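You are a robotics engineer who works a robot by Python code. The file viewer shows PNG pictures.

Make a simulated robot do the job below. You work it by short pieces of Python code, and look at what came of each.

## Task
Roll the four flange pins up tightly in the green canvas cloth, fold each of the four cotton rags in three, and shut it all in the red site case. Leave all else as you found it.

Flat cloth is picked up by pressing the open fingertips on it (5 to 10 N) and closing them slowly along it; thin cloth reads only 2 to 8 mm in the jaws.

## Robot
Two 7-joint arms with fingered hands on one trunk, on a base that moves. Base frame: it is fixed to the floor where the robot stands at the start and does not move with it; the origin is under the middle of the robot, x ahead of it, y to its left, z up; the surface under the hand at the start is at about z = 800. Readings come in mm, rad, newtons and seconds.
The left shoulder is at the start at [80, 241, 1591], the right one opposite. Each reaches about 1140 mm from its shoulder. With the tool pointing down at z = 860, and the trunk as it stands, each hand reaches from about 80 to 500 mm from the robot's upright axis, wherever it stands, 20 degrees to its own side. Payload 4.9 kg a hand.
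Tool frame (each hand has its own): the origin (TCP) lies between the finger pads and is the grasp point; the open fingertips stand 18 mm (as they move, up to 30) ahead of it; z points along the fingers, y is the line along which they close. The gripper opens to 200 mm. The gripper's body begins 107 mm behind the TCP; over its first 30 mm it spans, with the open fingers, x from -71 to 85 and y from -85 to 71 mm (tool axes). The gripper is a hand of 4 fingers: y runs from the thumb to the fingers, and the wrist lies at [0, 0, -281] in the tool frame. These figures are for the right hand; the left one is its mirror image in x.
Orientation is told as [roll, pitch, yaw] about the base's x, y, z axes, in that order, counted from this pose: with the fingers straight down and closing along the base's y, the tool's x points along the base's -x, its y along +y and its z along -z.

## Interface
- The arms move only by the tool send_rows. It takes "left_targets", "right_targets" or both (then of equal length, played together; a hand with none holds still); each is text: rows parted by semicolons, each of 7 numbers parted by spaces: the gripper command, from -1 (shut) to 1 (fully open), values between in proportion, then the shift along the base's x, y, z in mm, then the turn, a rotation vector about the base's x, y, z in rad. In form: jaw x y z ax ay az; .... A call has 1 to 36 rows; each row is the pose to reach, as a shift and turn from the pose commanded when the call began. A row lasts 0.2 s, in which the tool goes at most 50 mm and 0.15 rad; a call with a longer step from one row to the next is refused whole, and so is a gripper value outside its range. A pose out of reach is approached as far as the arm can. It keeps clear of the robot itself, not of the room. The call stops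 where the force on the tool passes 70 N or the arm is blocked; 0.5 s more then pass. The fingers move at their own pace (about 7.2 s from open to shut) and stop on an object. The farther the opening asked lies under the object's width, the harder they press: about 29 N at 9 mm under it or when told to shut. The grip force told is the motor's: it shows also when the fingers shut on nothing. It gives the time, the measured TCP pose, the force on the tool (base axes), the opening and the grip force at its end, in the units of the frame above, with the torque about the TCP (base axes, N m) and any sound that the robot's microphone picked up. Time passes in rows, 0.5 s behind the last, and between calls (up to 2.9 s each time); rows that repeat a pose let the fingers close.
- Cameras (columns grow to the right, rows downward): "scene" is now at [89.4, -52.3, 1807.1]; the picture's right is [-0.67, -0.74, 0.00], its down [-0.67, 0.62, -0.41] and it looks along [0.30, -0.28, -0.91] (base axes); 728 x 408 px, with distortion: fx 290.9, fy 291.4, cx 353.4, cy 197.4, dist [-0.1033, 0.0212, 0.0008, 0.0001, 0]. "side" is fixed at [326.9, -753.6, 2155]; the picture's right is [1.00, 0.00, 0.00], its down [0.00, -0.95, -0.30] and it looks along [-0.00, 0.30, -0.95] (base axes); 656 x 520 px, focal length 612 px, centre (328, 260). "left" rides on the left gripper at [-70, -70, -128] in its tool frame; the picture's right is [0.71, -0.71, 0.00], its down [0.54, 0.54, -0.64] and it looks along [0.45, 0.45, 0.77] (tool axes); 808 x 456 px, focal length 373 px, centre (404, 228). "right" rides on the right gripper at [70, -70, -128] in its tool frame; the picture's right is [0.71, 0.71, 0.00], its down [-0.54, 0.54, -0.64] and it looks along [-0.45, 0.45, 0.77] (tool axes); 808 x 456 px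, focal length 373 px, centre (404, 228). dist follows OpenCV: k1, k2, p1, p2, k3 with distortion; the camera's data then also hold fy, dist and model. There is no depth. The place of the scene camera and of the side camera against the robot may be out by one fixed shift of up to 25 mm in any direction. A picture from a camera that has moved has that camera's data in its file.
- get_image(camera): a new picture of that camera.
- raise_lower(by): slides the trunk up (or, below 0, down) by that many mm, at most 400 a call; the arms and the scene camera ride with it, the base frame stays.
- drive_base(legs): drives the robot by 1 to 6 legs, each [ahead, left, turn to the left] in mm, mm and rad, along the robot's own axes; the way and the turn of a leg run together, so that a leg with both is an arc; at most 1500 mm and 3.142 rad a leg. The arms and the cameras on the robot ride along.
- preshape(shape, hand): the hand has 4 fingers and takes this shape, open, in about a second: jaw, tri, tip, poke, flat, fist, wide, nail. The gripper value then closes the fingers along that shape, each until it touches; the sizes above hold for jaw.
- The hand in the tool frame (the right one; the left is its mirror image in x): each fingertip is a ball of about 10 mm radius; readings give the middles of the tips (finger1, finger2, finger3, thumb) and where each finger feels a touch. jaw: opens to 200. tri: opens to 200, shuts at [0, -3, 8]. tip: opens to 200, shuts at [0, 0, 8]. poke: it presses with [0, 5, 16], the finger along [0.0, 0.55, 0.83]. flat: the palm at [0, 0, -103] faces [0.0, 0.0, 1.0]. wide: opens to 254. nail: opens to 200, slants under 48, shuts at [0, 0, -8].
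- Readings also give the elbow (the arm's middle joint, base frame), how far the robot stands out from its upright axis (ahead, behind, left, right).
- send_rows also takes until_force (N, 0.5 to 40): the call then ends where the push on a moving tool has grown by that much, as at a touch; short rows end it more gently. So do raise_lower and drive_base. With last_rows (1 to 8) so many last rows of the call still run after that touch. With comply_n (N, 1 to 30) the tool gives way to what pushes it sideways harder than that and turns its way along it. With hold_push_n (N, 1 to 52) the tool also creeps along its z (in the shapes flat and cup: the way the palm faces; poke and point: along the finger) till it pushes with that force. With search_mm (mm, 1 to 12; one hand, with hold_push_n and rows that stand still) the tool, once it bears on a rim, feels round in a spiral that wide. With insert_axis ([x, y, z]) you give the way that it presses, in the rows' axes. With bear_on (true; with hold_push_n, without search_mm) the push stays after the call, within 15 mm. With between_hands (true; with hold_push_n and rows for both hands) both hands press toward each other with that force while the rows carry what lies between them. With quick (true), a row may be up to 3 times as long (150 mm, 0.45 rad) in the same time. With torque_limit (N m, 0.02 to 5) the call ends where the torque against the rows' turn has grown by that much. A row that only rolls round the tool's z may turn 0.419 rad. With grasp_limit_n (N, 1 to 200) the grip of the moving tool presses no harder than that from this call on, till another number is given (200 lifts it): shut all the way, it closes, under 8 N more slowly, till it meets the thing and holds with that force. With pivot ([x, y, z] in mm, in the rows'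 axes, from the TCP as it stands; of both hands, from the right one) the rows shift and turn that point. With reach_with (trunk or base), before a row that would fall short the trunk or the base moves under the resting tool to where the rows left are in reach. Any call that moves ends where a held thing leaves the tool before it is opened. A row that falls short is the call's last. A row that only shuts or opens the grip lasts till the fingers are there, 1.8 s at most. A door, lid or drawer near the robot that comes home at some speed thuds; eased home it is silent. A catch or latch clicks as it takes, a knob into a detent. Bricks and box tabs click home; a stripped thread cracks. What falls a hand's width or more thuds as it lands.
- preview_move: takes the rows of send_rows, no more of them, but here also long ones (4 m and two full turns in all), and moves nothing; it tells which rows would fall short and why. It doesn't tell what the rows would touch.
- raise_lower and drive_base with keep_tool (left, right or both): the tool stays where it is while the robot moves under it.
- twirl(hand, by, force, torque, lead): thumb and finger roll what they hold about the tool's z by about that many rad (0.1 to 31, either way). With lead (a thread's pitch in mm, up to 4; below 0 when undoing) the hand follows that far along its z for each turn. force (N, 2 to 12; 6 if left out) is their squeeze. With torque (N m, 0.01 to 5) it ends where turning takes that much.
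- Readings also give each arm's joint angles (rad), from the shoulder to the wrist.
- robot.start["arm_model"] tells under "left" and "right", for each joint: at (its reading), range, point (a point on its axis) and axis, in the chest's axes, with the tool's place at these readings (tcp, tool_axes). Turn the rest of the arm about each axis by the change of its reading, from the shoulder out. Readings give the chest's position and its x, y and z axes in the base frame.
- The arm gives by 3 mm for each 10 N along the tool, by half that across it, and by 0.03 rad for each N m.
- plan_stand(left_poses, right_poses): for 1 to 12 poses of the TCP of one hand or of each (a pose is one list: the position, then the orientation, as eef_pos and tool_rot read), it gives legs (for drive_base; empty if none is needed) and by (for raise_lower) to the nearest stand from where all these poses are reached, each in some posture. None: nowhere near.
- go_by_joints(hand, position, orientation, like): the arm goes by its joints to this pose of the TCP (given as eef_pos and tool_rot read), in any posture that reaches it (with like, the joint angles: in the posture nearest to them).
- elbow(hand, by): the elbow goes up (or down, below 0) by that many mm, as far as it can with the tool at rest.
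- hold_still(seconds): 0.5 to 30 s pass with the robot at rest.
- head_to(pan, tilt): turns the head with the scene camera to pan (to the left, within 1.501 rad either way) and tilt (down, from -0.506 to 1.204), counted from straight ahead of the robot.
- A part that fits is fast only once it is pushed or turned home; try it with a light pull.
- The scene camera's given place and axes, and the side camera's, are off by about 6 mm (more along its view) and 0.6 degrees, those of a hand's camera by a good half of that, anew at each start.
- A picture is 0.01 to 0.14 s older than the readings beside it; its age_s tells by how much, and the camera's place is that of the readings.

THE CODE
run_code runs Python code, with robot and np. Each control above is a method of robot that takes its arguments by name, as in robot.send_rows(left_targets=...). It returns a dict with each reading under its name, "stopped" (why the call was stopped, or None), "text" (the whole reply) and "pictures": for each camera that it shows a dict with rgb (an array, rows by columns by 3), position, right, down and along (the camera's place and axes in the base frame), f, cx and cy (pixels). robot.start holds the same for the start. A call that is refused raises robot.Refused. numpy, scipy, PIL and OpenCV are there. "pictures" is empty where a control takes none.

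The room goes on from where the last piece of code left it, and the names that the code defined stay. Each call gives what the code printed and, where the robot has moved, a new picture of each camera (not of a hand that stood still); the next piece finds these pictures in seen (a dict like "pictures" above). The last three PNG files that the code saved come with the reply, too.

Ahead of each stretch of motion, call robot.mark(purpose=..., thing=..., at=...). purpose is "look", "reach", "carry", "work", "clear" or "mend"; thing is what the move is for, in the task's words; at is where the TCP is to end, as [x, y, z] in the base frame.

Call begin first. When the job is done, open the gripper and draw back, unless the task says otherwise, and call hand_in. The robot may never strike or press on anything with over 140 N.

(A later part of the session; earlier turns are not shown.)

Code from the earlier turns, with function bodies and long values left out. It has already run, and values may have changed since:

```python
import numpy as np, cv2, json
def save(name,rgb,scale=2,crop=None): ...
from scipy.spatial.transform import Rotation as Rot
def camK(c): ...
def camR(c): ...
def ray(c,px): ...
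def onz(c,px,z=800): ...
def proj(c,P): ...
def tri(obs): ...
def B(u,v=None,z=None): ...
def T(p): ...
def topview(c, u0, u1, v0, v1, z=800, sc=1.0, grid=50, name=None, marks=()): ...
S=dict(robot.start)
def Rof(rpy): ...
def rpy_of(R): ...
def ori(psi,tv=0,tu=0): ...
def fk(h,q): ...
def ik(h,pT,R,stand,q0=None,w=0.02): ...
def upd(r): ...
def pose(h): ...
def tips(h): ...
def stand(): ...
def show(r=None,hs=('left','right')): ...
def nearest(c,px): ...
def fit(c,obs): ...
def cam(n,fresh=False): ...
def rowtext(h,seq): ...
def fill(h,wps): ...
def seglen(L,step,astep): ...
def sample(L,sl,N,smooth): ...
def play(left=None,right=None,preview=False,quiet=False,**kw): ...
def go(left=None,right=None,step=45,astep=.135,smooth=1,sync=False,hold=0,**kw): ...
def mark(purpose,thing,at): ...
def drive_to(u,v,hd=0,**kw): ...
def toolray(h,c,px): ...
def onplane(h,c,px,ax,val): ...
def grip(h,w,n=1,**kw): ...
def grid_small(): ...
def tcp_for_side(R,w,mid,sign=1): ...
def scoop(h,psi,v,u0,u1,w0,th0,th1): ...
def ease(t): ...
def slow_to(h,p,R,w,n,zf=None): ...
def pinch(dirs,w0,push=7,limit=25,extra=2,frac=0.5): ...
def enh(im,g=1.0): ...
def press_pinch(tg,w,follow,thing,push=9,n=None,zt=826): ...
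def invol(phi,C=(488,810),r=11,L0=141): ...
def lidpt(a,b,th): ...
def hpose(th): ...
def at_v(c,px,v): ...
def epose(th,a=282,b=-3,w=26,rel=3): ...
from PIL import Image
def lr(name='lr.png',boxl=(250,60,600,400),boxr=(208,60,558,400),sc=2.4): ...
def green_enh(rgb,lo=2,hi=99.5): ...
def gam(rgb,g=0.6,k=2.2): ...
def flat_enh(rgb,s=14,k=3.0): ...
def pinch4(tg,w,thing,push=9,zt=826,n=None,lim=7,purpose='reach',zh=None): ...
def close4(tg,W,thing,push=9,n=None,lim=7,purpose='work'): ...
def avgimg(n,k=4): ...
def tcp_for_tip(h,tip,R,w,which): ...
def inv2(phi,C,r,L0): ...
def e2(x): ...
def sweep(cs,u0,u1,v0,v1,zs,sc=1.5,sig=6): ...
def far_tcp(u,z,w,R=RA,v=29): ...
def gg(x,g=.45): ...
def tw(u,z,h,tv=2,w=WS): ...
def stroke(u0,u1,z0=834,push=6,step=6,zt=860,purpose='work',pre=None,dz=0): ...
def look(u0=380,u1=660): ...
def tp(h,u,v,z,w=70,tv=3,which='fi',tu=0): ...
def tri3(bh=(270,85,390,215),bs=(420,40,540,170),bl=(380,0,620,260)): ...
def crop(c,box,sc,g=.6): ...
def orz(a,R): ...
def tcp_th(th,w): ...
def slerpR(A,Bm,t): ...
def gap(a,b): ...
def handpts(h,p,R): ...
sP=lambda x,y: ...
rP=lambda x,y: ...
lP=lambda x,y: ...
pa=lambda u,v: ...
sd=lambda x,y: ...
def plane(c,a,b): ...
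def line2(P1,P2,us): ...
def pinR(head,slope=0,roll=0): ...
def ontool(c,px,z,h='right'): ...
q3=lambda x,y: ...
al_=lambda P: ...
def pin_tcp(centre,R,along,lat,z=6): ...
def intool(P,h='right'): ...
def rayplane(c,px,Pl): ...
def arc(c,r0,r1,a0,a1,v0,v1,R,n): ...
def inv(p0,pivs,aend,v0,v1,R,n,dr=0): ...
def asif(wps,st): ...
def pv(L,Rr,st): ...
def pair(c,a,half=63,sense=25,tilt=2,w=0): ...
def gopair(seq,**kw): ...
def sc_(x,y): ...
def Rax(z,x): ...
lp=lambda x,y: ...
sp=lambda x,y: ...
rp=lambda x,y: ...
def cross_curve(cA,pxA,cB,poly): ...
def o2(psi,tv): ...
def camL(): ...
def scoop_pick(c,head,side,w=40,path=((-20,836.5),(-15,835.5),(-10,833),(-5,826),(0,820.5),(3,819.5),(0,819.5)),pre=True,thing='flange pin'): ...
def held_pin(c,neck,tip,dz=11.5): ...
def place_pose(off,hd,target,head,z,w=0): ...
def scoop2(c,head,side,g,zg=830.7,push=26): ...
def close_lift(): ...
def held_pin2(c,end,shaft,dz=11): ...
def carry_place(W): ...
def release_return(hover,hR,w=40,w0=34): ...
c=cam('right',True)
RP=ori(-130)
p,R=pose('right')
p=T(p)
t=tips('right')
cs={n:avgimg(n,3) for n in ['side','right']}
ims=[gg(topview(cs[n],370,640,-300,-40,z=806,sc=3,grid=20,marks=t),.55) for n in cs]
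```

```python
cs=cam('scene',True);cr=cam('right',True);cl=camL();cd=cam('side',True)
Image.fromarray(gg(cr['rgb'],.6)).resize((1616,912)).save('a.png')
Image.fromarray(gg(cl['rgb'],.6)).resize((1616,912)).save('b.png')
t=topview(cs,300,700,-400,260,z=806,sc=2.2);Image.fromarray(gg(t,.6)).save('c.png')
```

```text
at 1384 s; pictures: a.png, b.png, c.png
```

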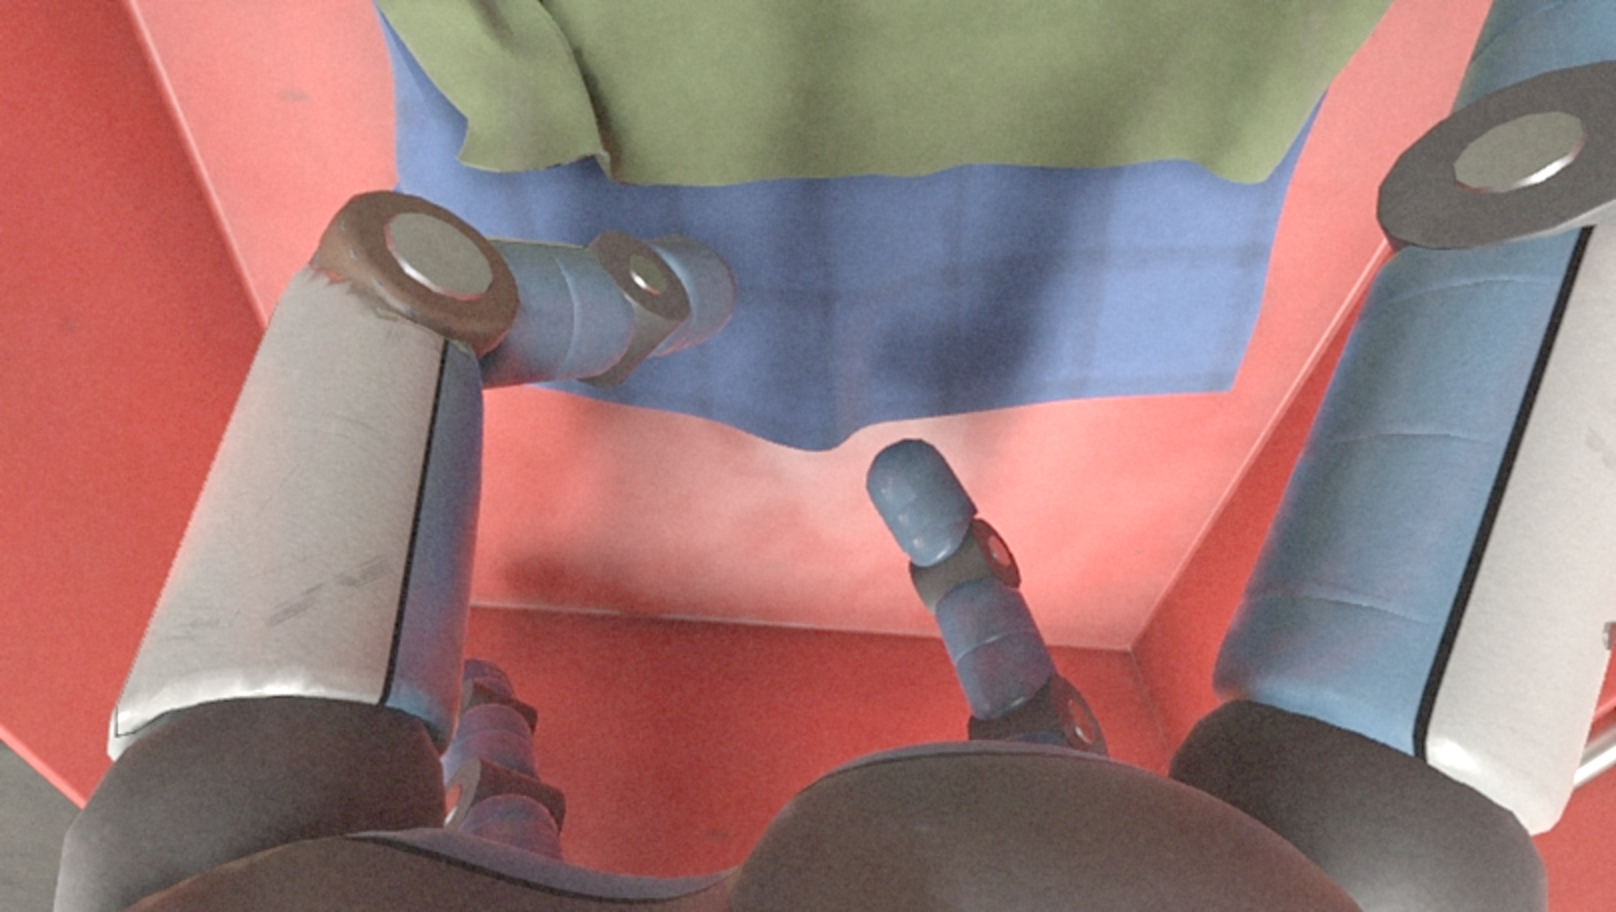

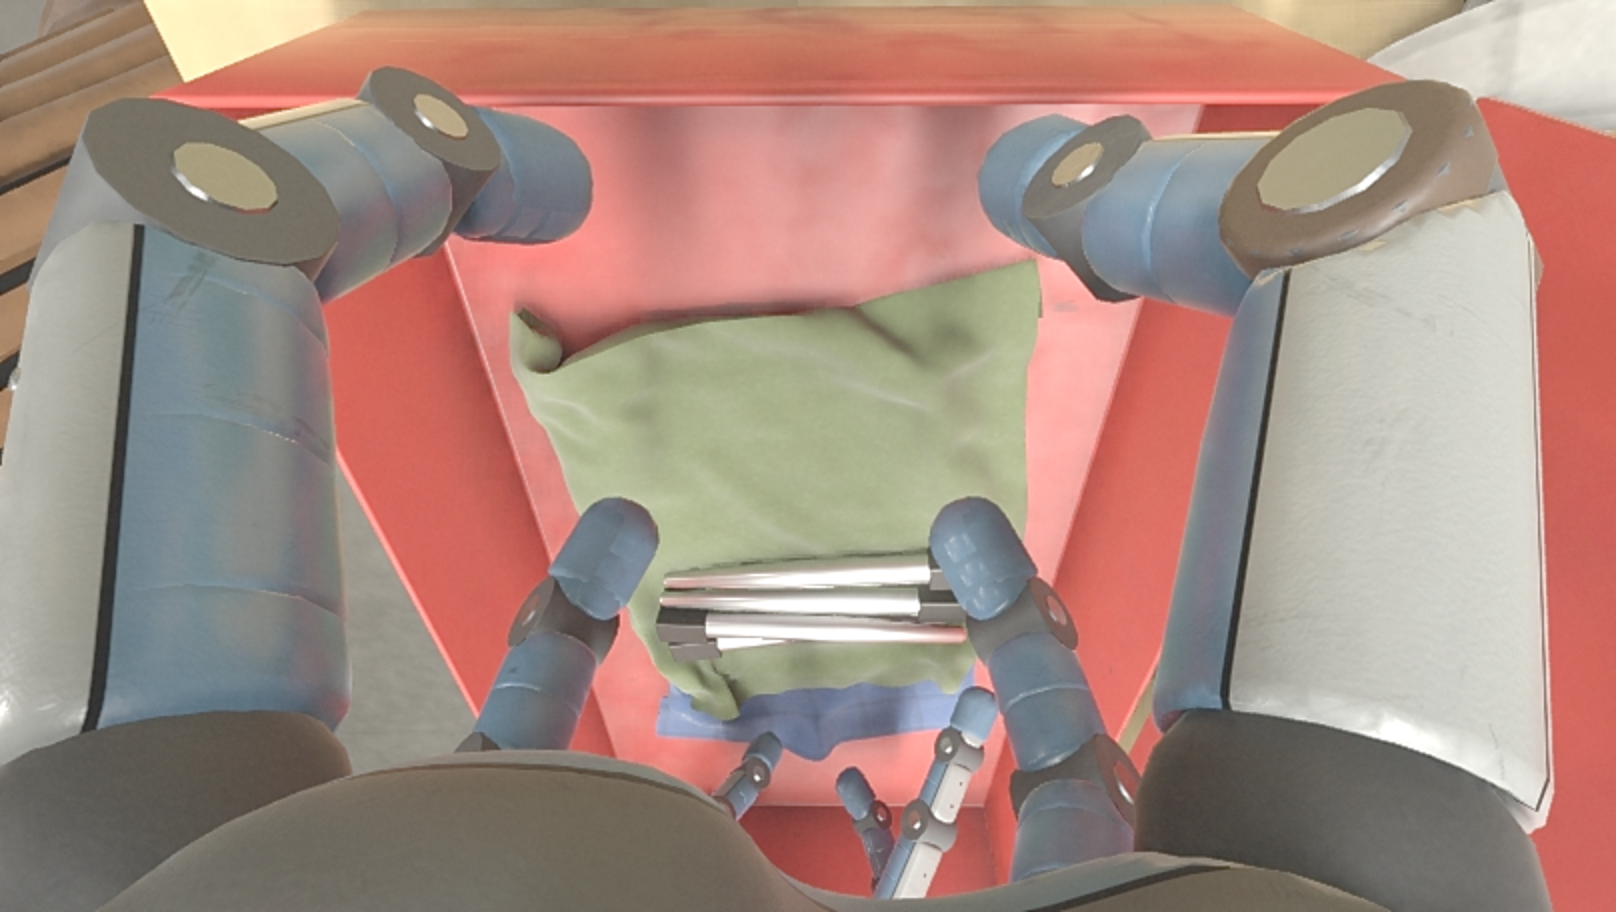

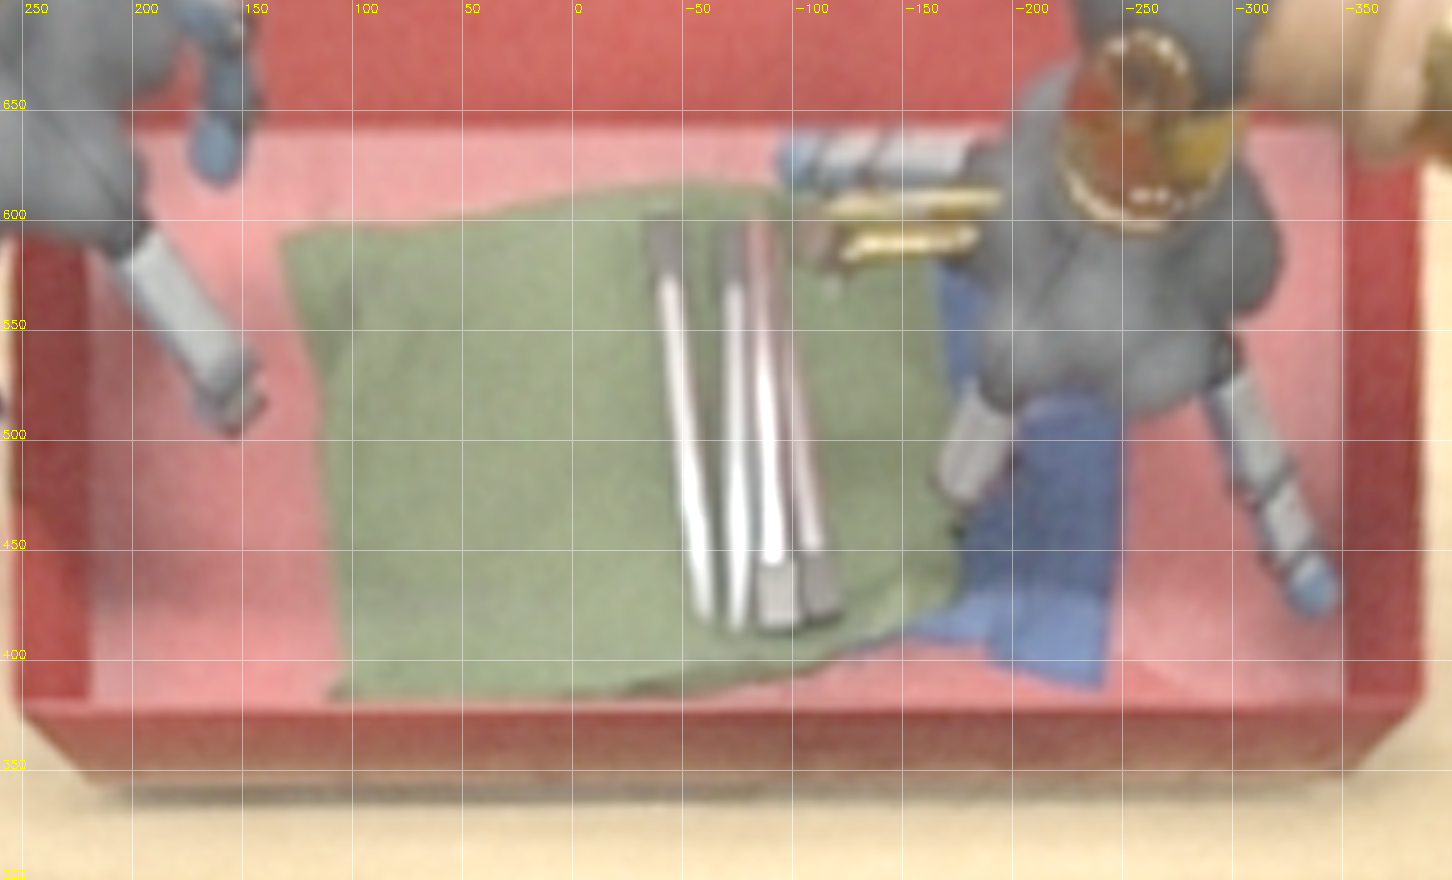

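```python
cr=avgimg('right',3) if False else cr
t=topview(cr,380,640,-300,-130,z=806,sc=5,grid=10,marks=[(524.4,-236.5),(469.8,-190.7)]);Image.fromarray(gg(t,.6)).save('a.png')
```

```text
at 1384 s; pictures: a.png
```

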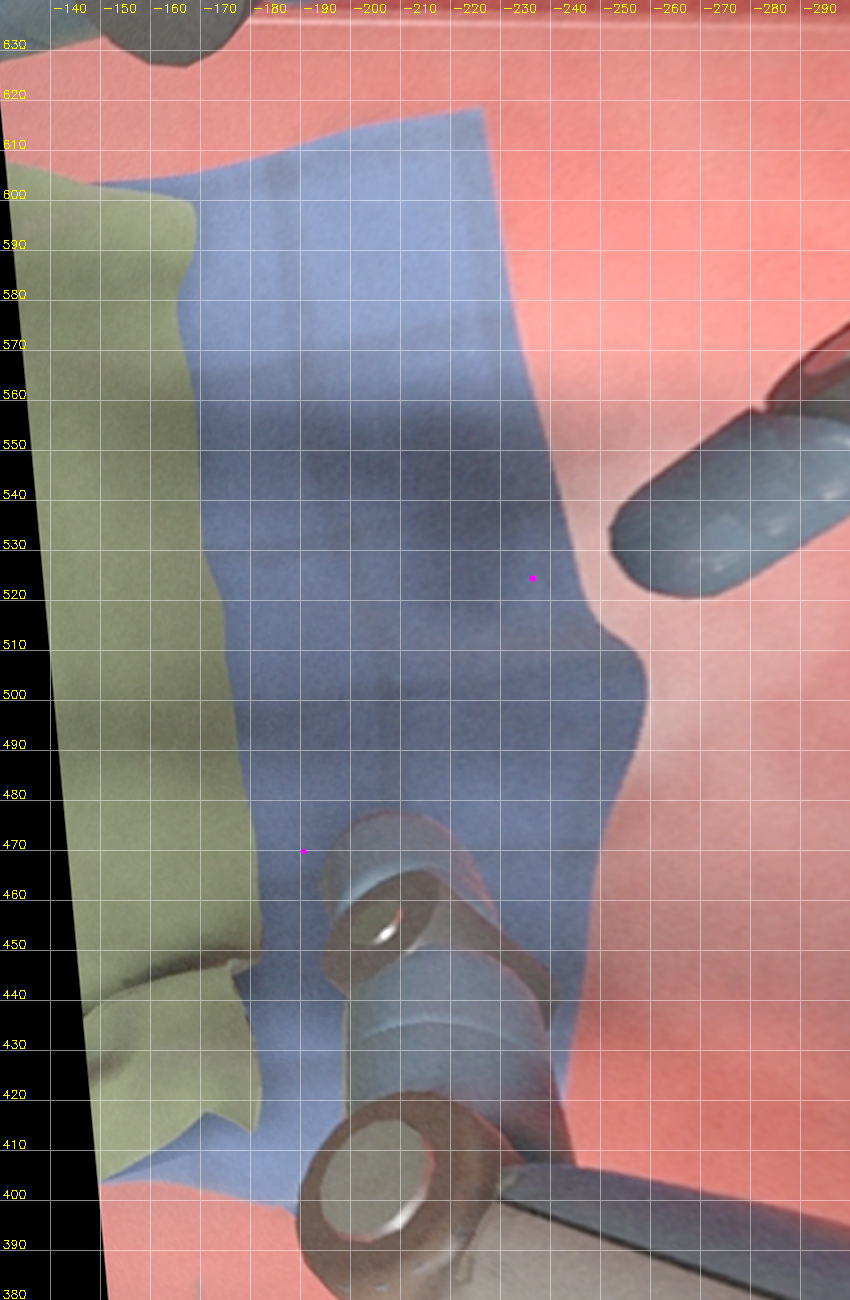

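```python
r=press_pinch({'right':((499,-212),ori(-129),(-0.777,0.629))},46,6,'blue cotton rag',push=12,zt=830)
print(tips('right'))
cr=cam('right',True);cl=camL()
Image.fromarray(gg(cr['rgb'],.6)).resize((1616,912)).save('a.png')
Image.fromarray(crop(cl,(280,240,540,456),5)).save('b.png')
```

```text
{'right': (np.float64(823.3), np.float64(13.5))}
STOPPED: stopped in row 3 (right hand): the held thing left the tool; the commanded pose is now the measured one
  > right joints allow a turn about the tool's z of: [1.92, -5.236]
  > stopped in row 3 (right hand): the held thing left the tool; the commanded pose is now the measured one
right T [ 498.1 -210.   820.2] psi,tv,tu [-129.     0.3    0.3] F [ 0.8  1.7 -1.1] w 39.5 g 6.8 q [0.85, 0.86, -2.03, 1.62, 0.8, -1.26, 1.75]
t 1387.8 stand [ -37.7  -73.2   -0.2 1560.1]
right [[126.9, -0.6, 1.4], [-0.4, 19.9, 4.8], [-125.7, 0.3, 1.8], [0.7, -22.8, 5.2]]
[[ 577.5 -111.   818.8]
 [ 513.3 -222.8  815.3]
 [ 419.3 -307.9  818.4]
 [ 480.8 -195.1  815.2]]
at 1388 s; pictures: scene, right, side, a.png, b.png
```

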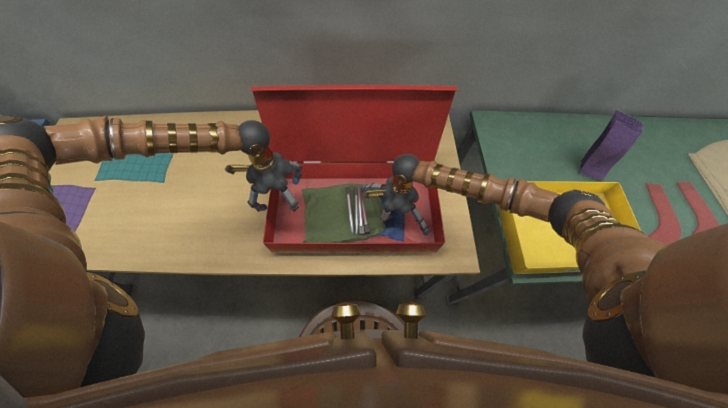

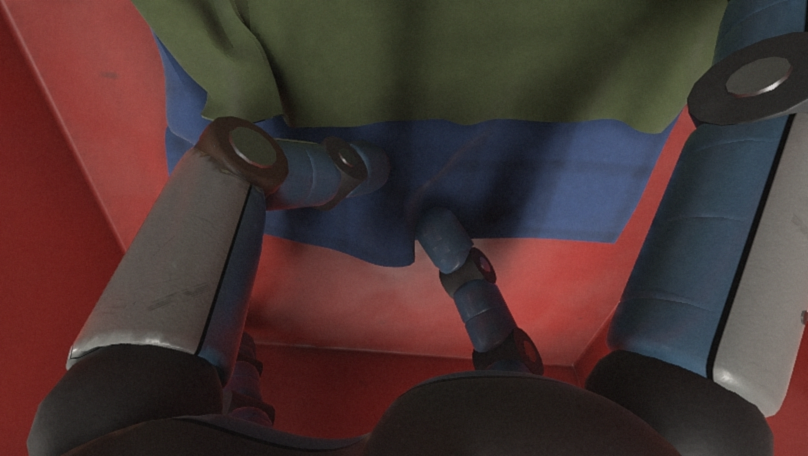

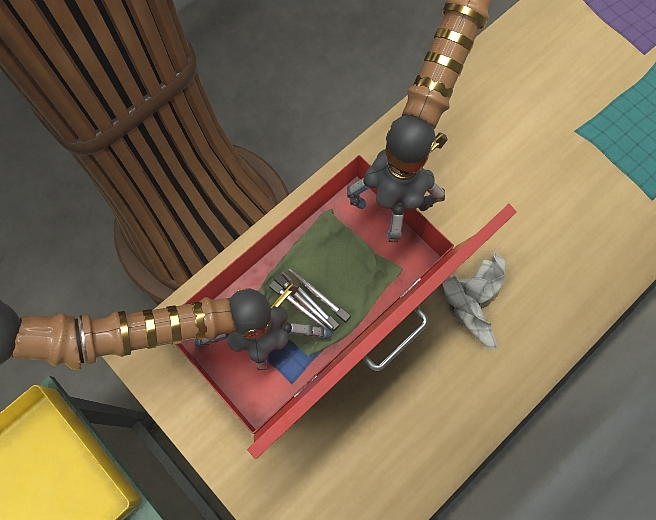

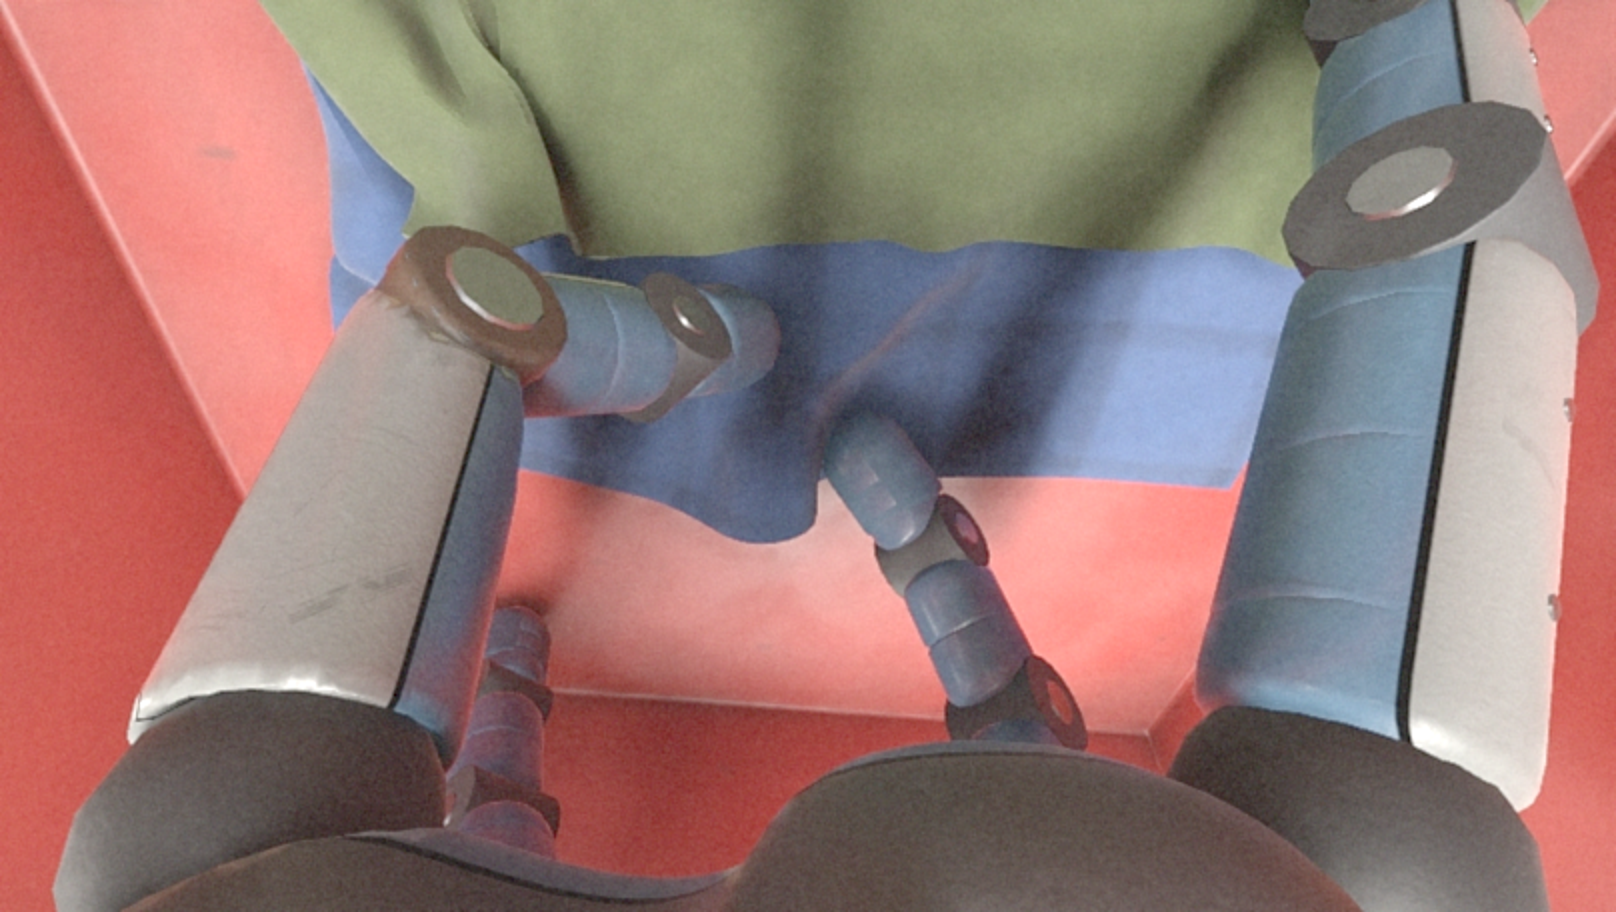

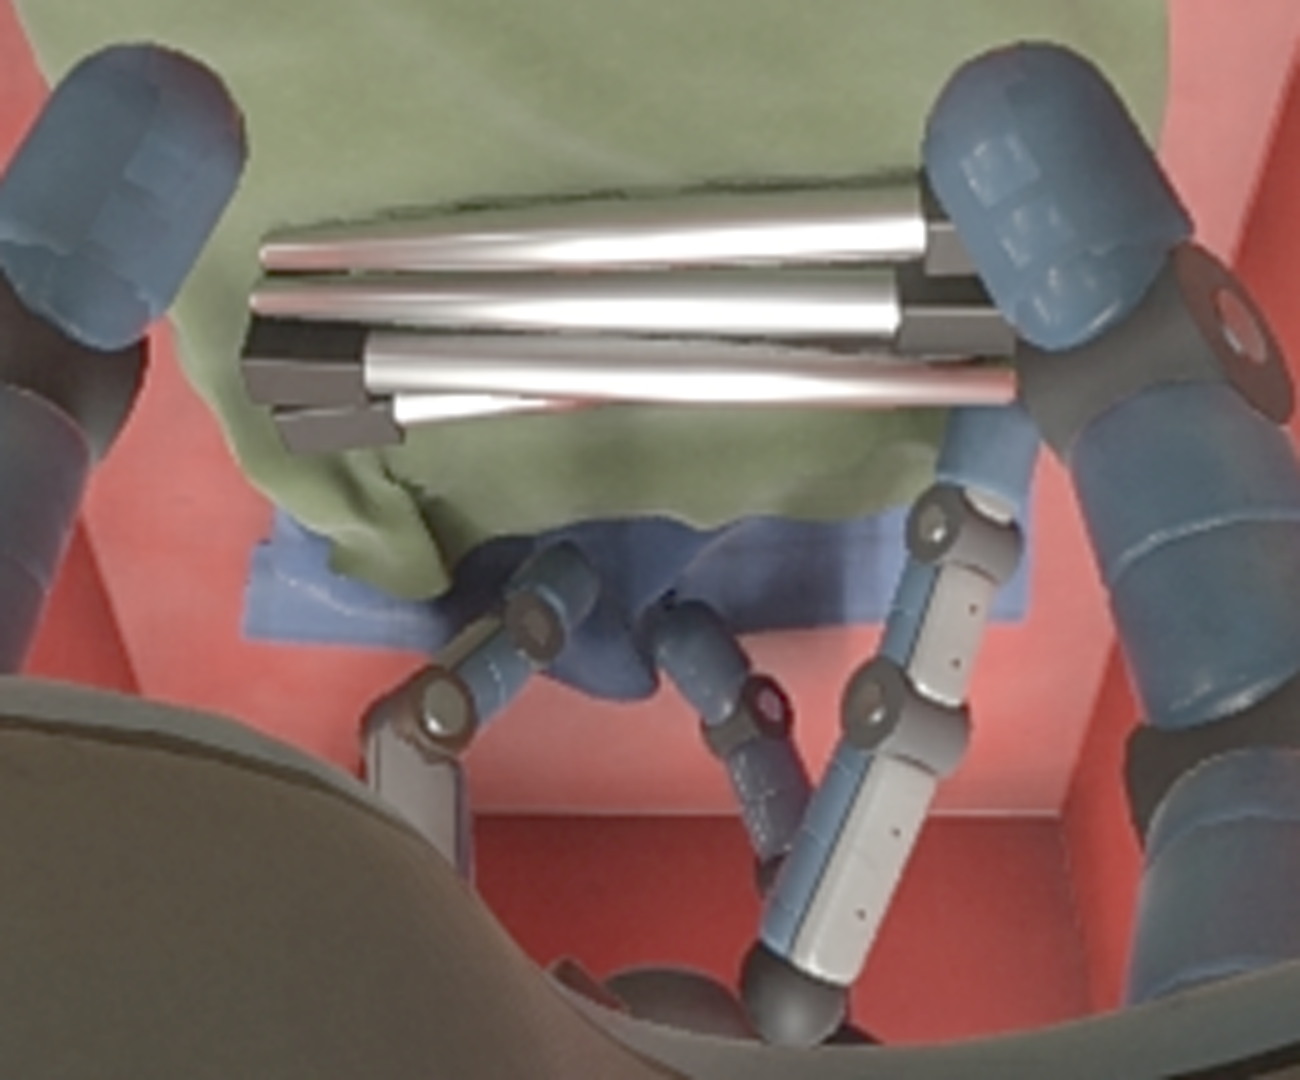

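```python
mark('work','blue cotton rag',[498,-210,820])
p,R=pose('right');p=T(p)
r=play(right=[(p,R,0)]*9,hold_push_n=8,grasp_limit_n=9)
print(S['right_fingertips']);print(tips('right'))
cr=cam('right',True);cl=camL()
Image.fromarray(crop(cr,(250,80,600,330),4)).save('a.png')
Image.fromarray(crop(cl,(280,240,540,456),4)).save('b.png')
```

```text
> left_mean force: [-1.13, 1.84, -0.56]
  > right_mean force: [0.5, -3.35, 10.72]
  > right_touch: [-, [-0.1, 16.1, 23.7], -, -]
  > right joints allow a turn about the tool's z of: [1.92, -5.236]
right T [ 499.9 -211.4  827.7] psi,tv,tu [-129.1   -0.2   -0. ] F [ 3.6 -1.2  7.5] w 0.0 g 9.3 q [0.85, 0.87, -2.03, 1.64, 0.79, -1.27, 1.76]
t 1390.6 stand [ -37.7  -73.2   -0.1 1560.2]
[[133.5, 0.4, -4.7], [-0.9, 15.4, 12.9], [-133.8, 0.2, -3.8], [0.8, -2.7, 10.5]]
[[ 584.4 -108.   832.7]
 [ 511.3 -221.8  814.8]
 [ 415.6 -315.3  831.2]
 [ 498.3 -209.1  817.2]]
at 1391 s; pictures: scene, right, side, a.png, b.png
```

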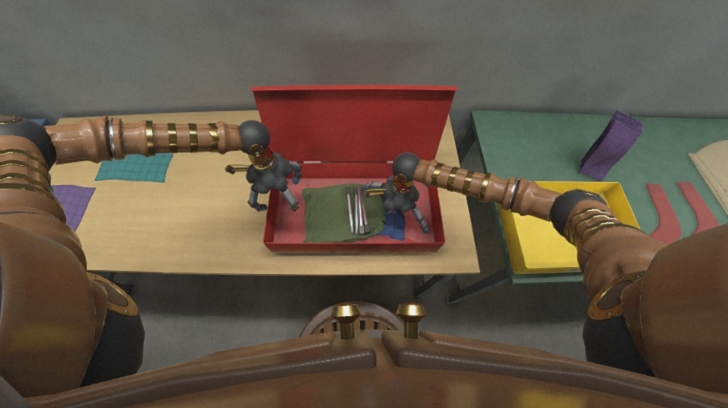

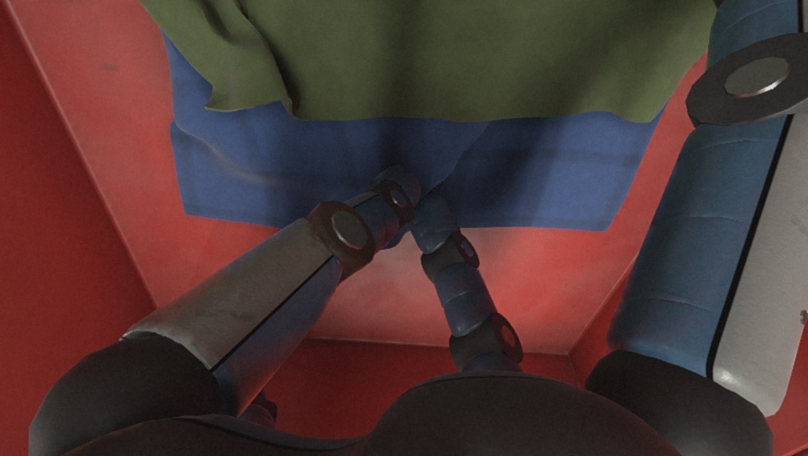

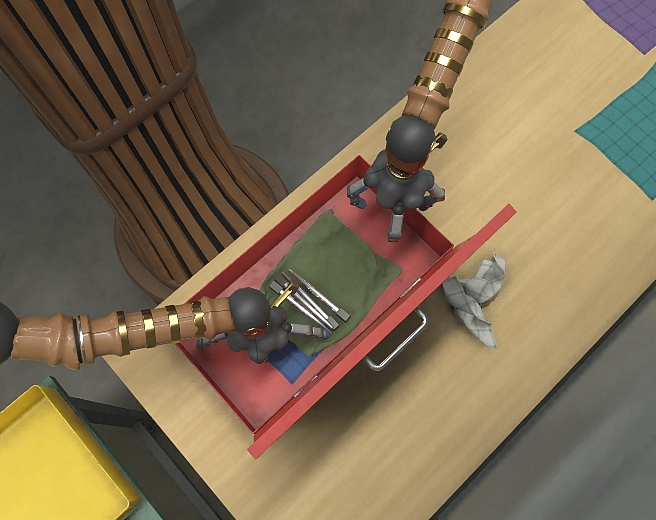

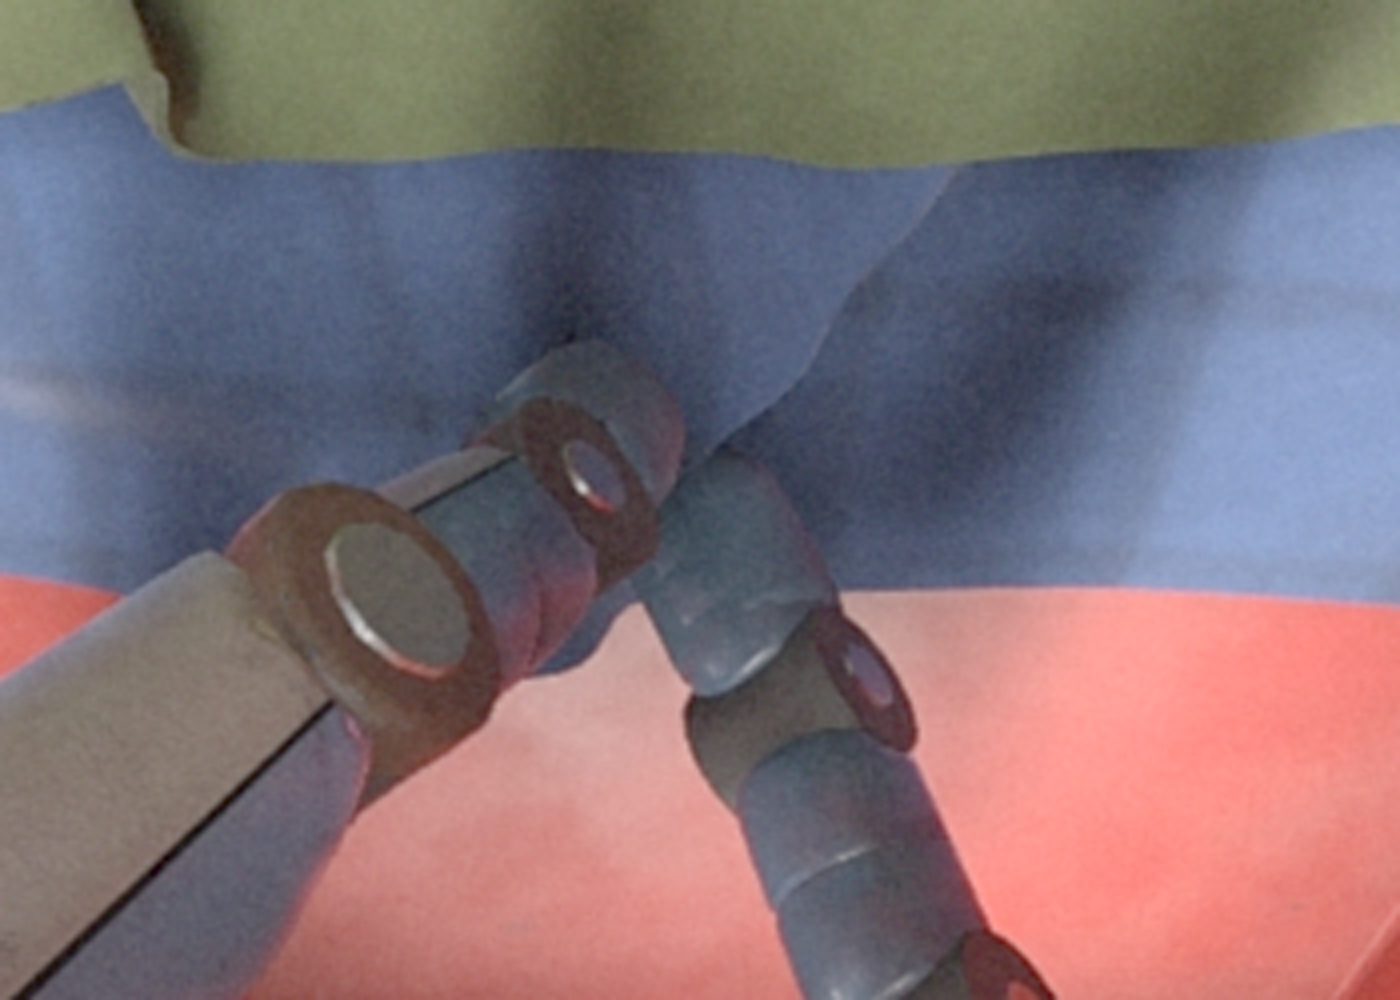

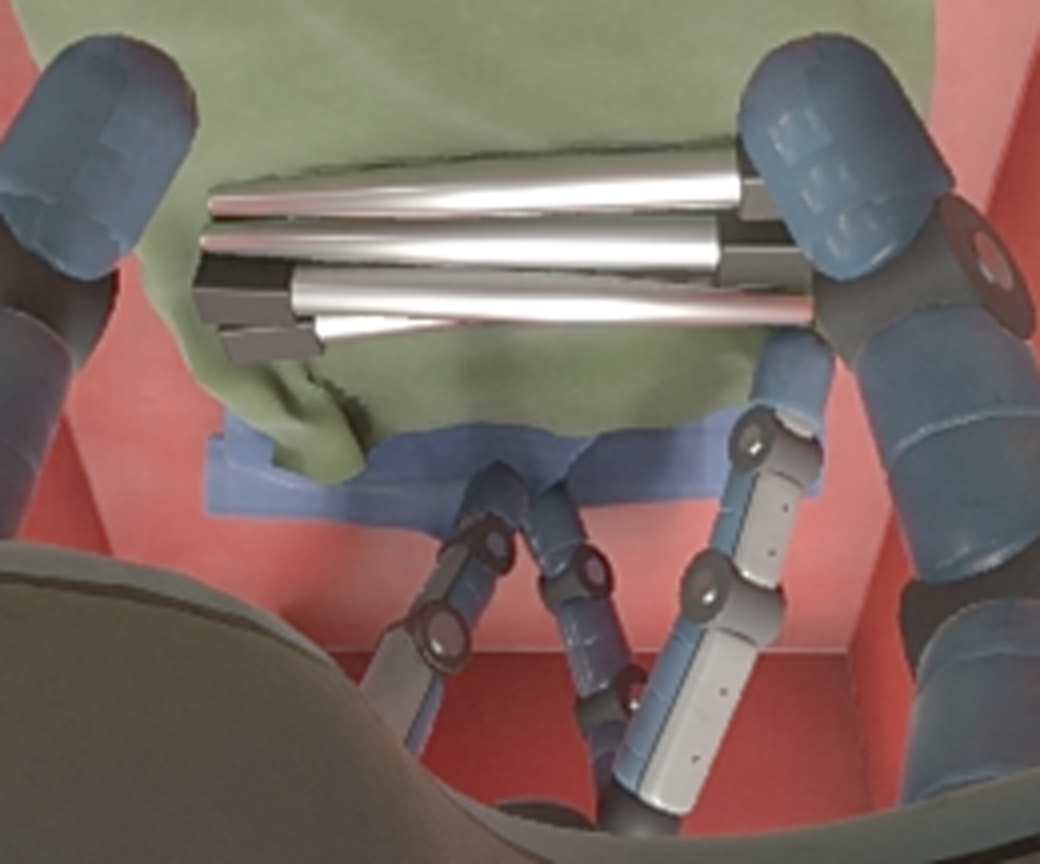

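```python
mark('work','blue cotton rag',[499,-198,868])
R=ori(-129)
play(right=[(np.array([500,-211,832.]),R,0),(np.array([500,-210,840.]),R,0),(np.array([500,-207,850.]),R,0),(np.array([499,-203,860.]),R,0),(np.array([499,-198,868.]),R,0)],grasp_limit_n=14)
print(S['right_fingertips']);print(tips('right'))
cr=cam('right',True);cl=camL()
Image.fromarray(crop(cr,(150,30,700,380),3)).save('a.png')
Image.fromarray(crop(cl,(280,240,540,456),4)).save('b.png')
```

```text
> right joints allow a turn about the tool's z of: [1.92, -5.236]
right T [ 496.6 -196.3  864.9] psi,tv,tu [-129.     0.2    0.2] F [-0.2  0.9 -1.2] w 0.0 g 14.1 q [0.84, 0.89, -2.0, 1.72, 0.82, -1.34, 1.8]
t 1392.1 stand [ -37.7  -73.2   -0.2 1560.7]
[[115.4, 0.2, 6.4], [0.6, 15.3, 12.2], [-115.4, -0.3, 6.0], [0.8, -2.7, 10.5]]
[[ 569.4 -106.7  858.5]
 [ 508.9 -205.4  852.6]
 [ 423.8 -285.8  858.9]
 [ 495.  -193.9  854.4]]
at 1394 s; pictures: scene, right, side, a.png, b.png
```

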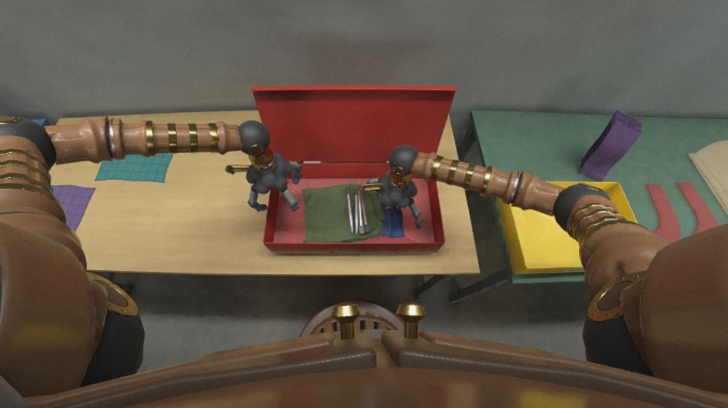

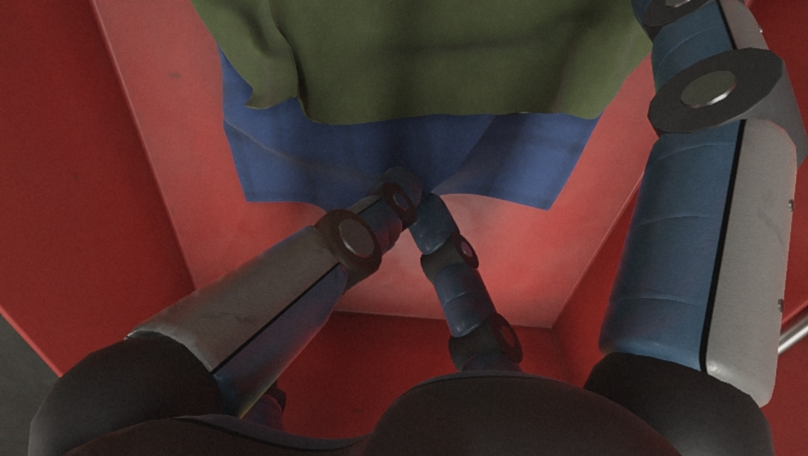

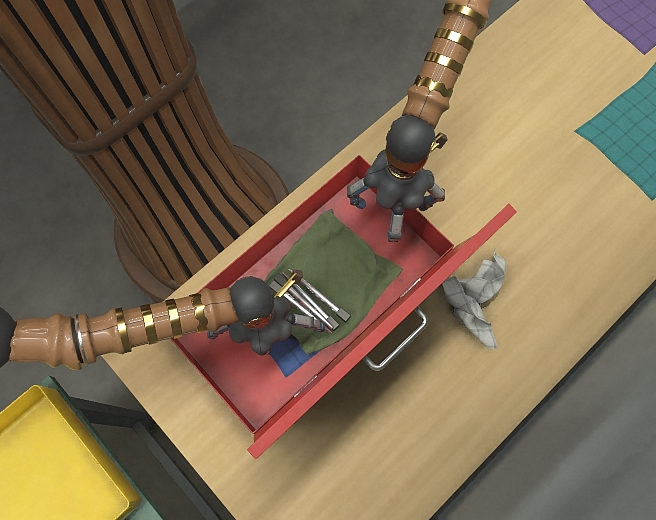

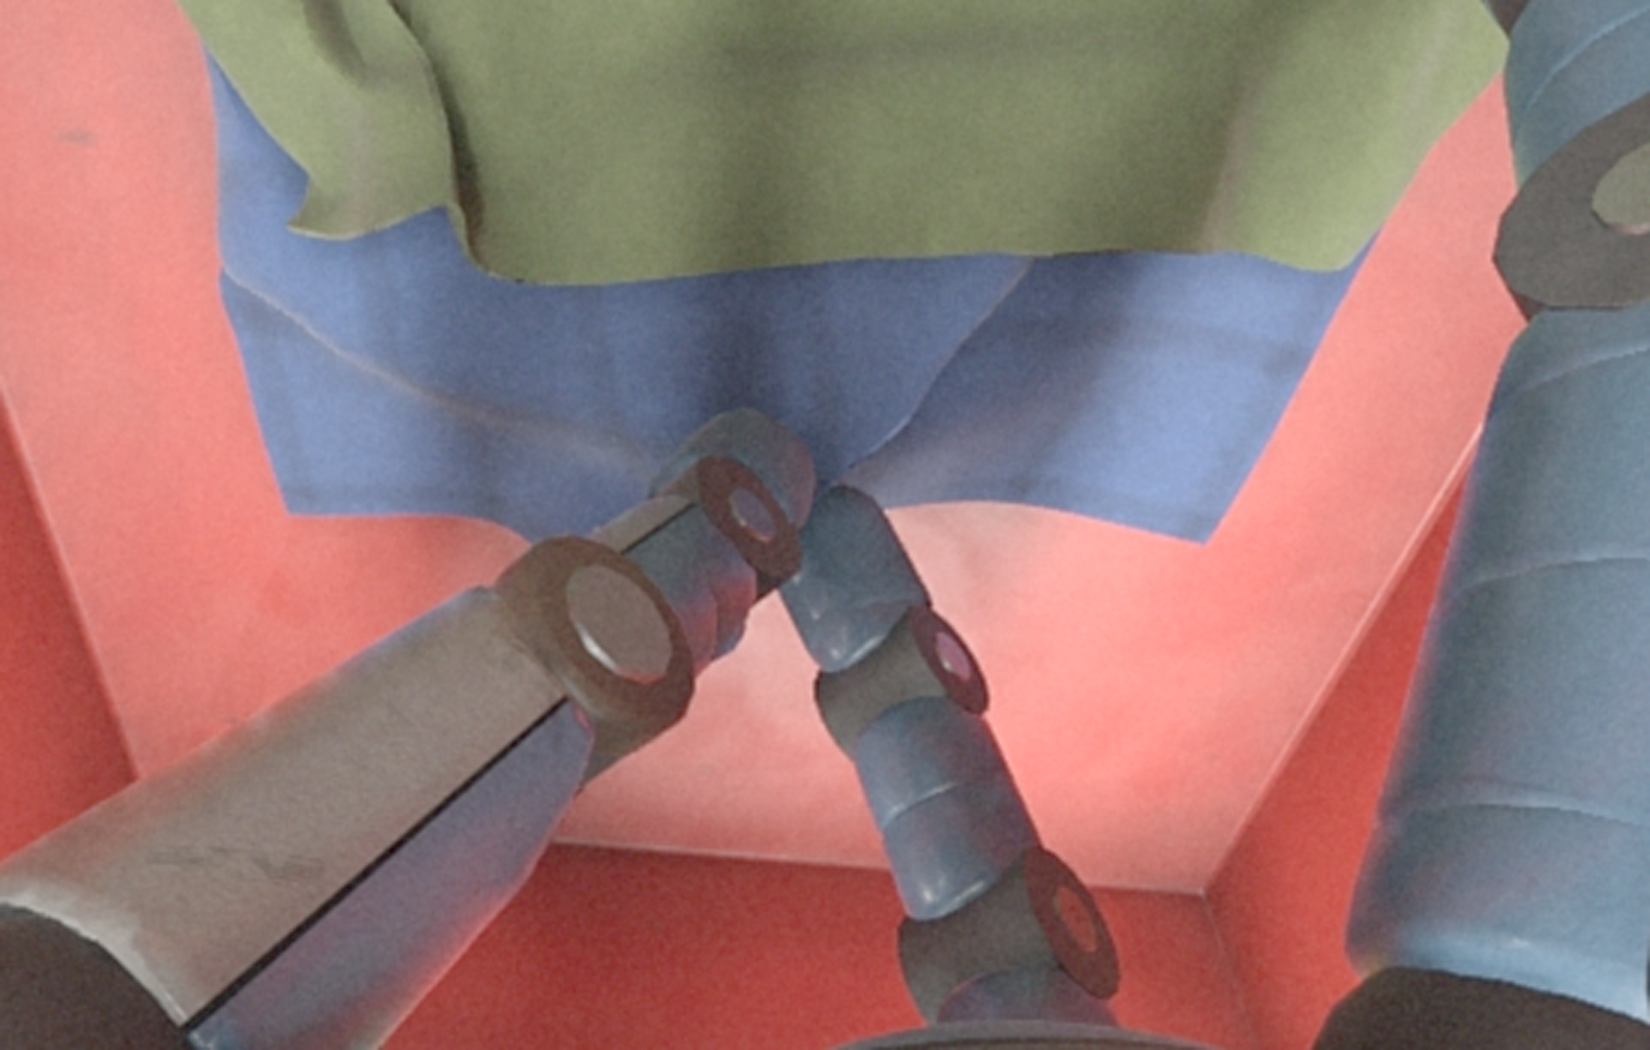

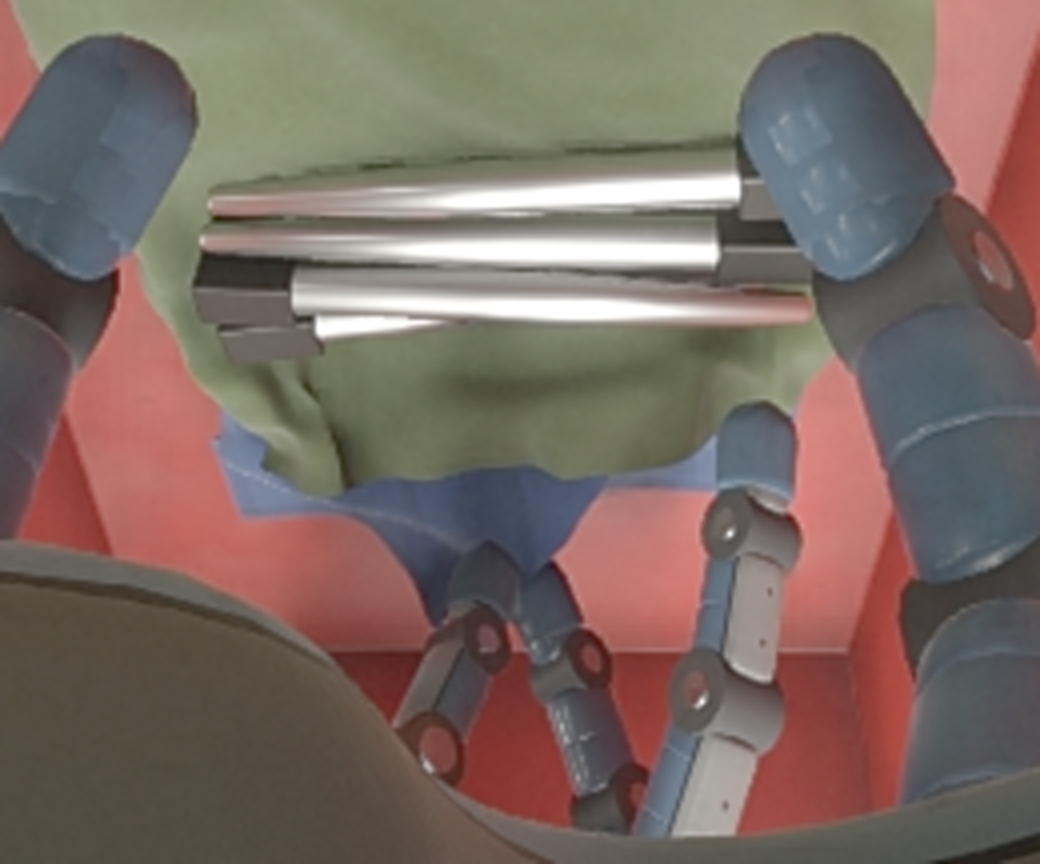

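```python
def matpt(phi,D,c=(-102,816),L=110):
    f=np.radians(phi);l=L-10*f+D
    v=c[0]-10*np.sin(f)-l*np.cos(f);z=c[1]-10*np.cos(f)+l*np.sin(f)
    return np.array([496-0.07*(v+110)-3,v+3,z+12])
R=ori(-129)
wp=[(matpt(a,d),R,0) for a,d in [(40,0),(55,1),(70,3),(85,6),(100,9),(112,12),(124,14)]]
print(np.round([w[0] for w in wp]))
mark('work','green canvas cloth',wp[-1][0])
r=go(right=wp,left=[((495,250,985),ori(-225),110)],step=20,grasp_limit_n=18)
print(S['right_fingertips'])
cr=cam('right',True);cl=camL()
Image.fromarray(crop(cr,(100,0,750,420),2.6)).save('a.png')
Image.fromarray(crop(cl,(280,200,540,420),5)).save('b.png')
```

```text
[[ 498. -184.  887.]
 [ 497. -165.  905.]
 [ 496. -143.  919.]
 [ 494. -118.  928.]
 [ 492.  -91.  930.]
 [ 490.  -70.  927.]
 [ 489.  -50.  918.]]
  > left joints allow a turn about the tool's z of: [1.92, -5.236]
  > right joints allow a turn about the tool's z of: [1.571, -5.411]
left T [494.7 250.  984.8] psi,tv,tu [135.1   0.2  -0.2] F [-1.   0.7  0.1] w 109.8 g 0.0 q [1.07, 1.44, -2.19, 1.97, 1.17, -1.07, -1.31]
right T [489.3 -50.3 918.1] psi,tv,tu [-129.     0.3    0.1] F [ 0.4 -1.3 -2.5] w 0.0 g 18.1 q [0.51, 0.86, -1.79, 1.7, 0.84, -1.49, 1.99]
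t 1396.5 stand [ -37.7  -73.2   -0.2 1560.4]
[[115.4, 0.2, 6.4], [-1.1, 15.9, 13.1], [-115.4, -0.3, 6.0], [0.1, -2.1, 10.0]]
at 1397 s; pictures: scene, right, left, side, a.png, b.png
```

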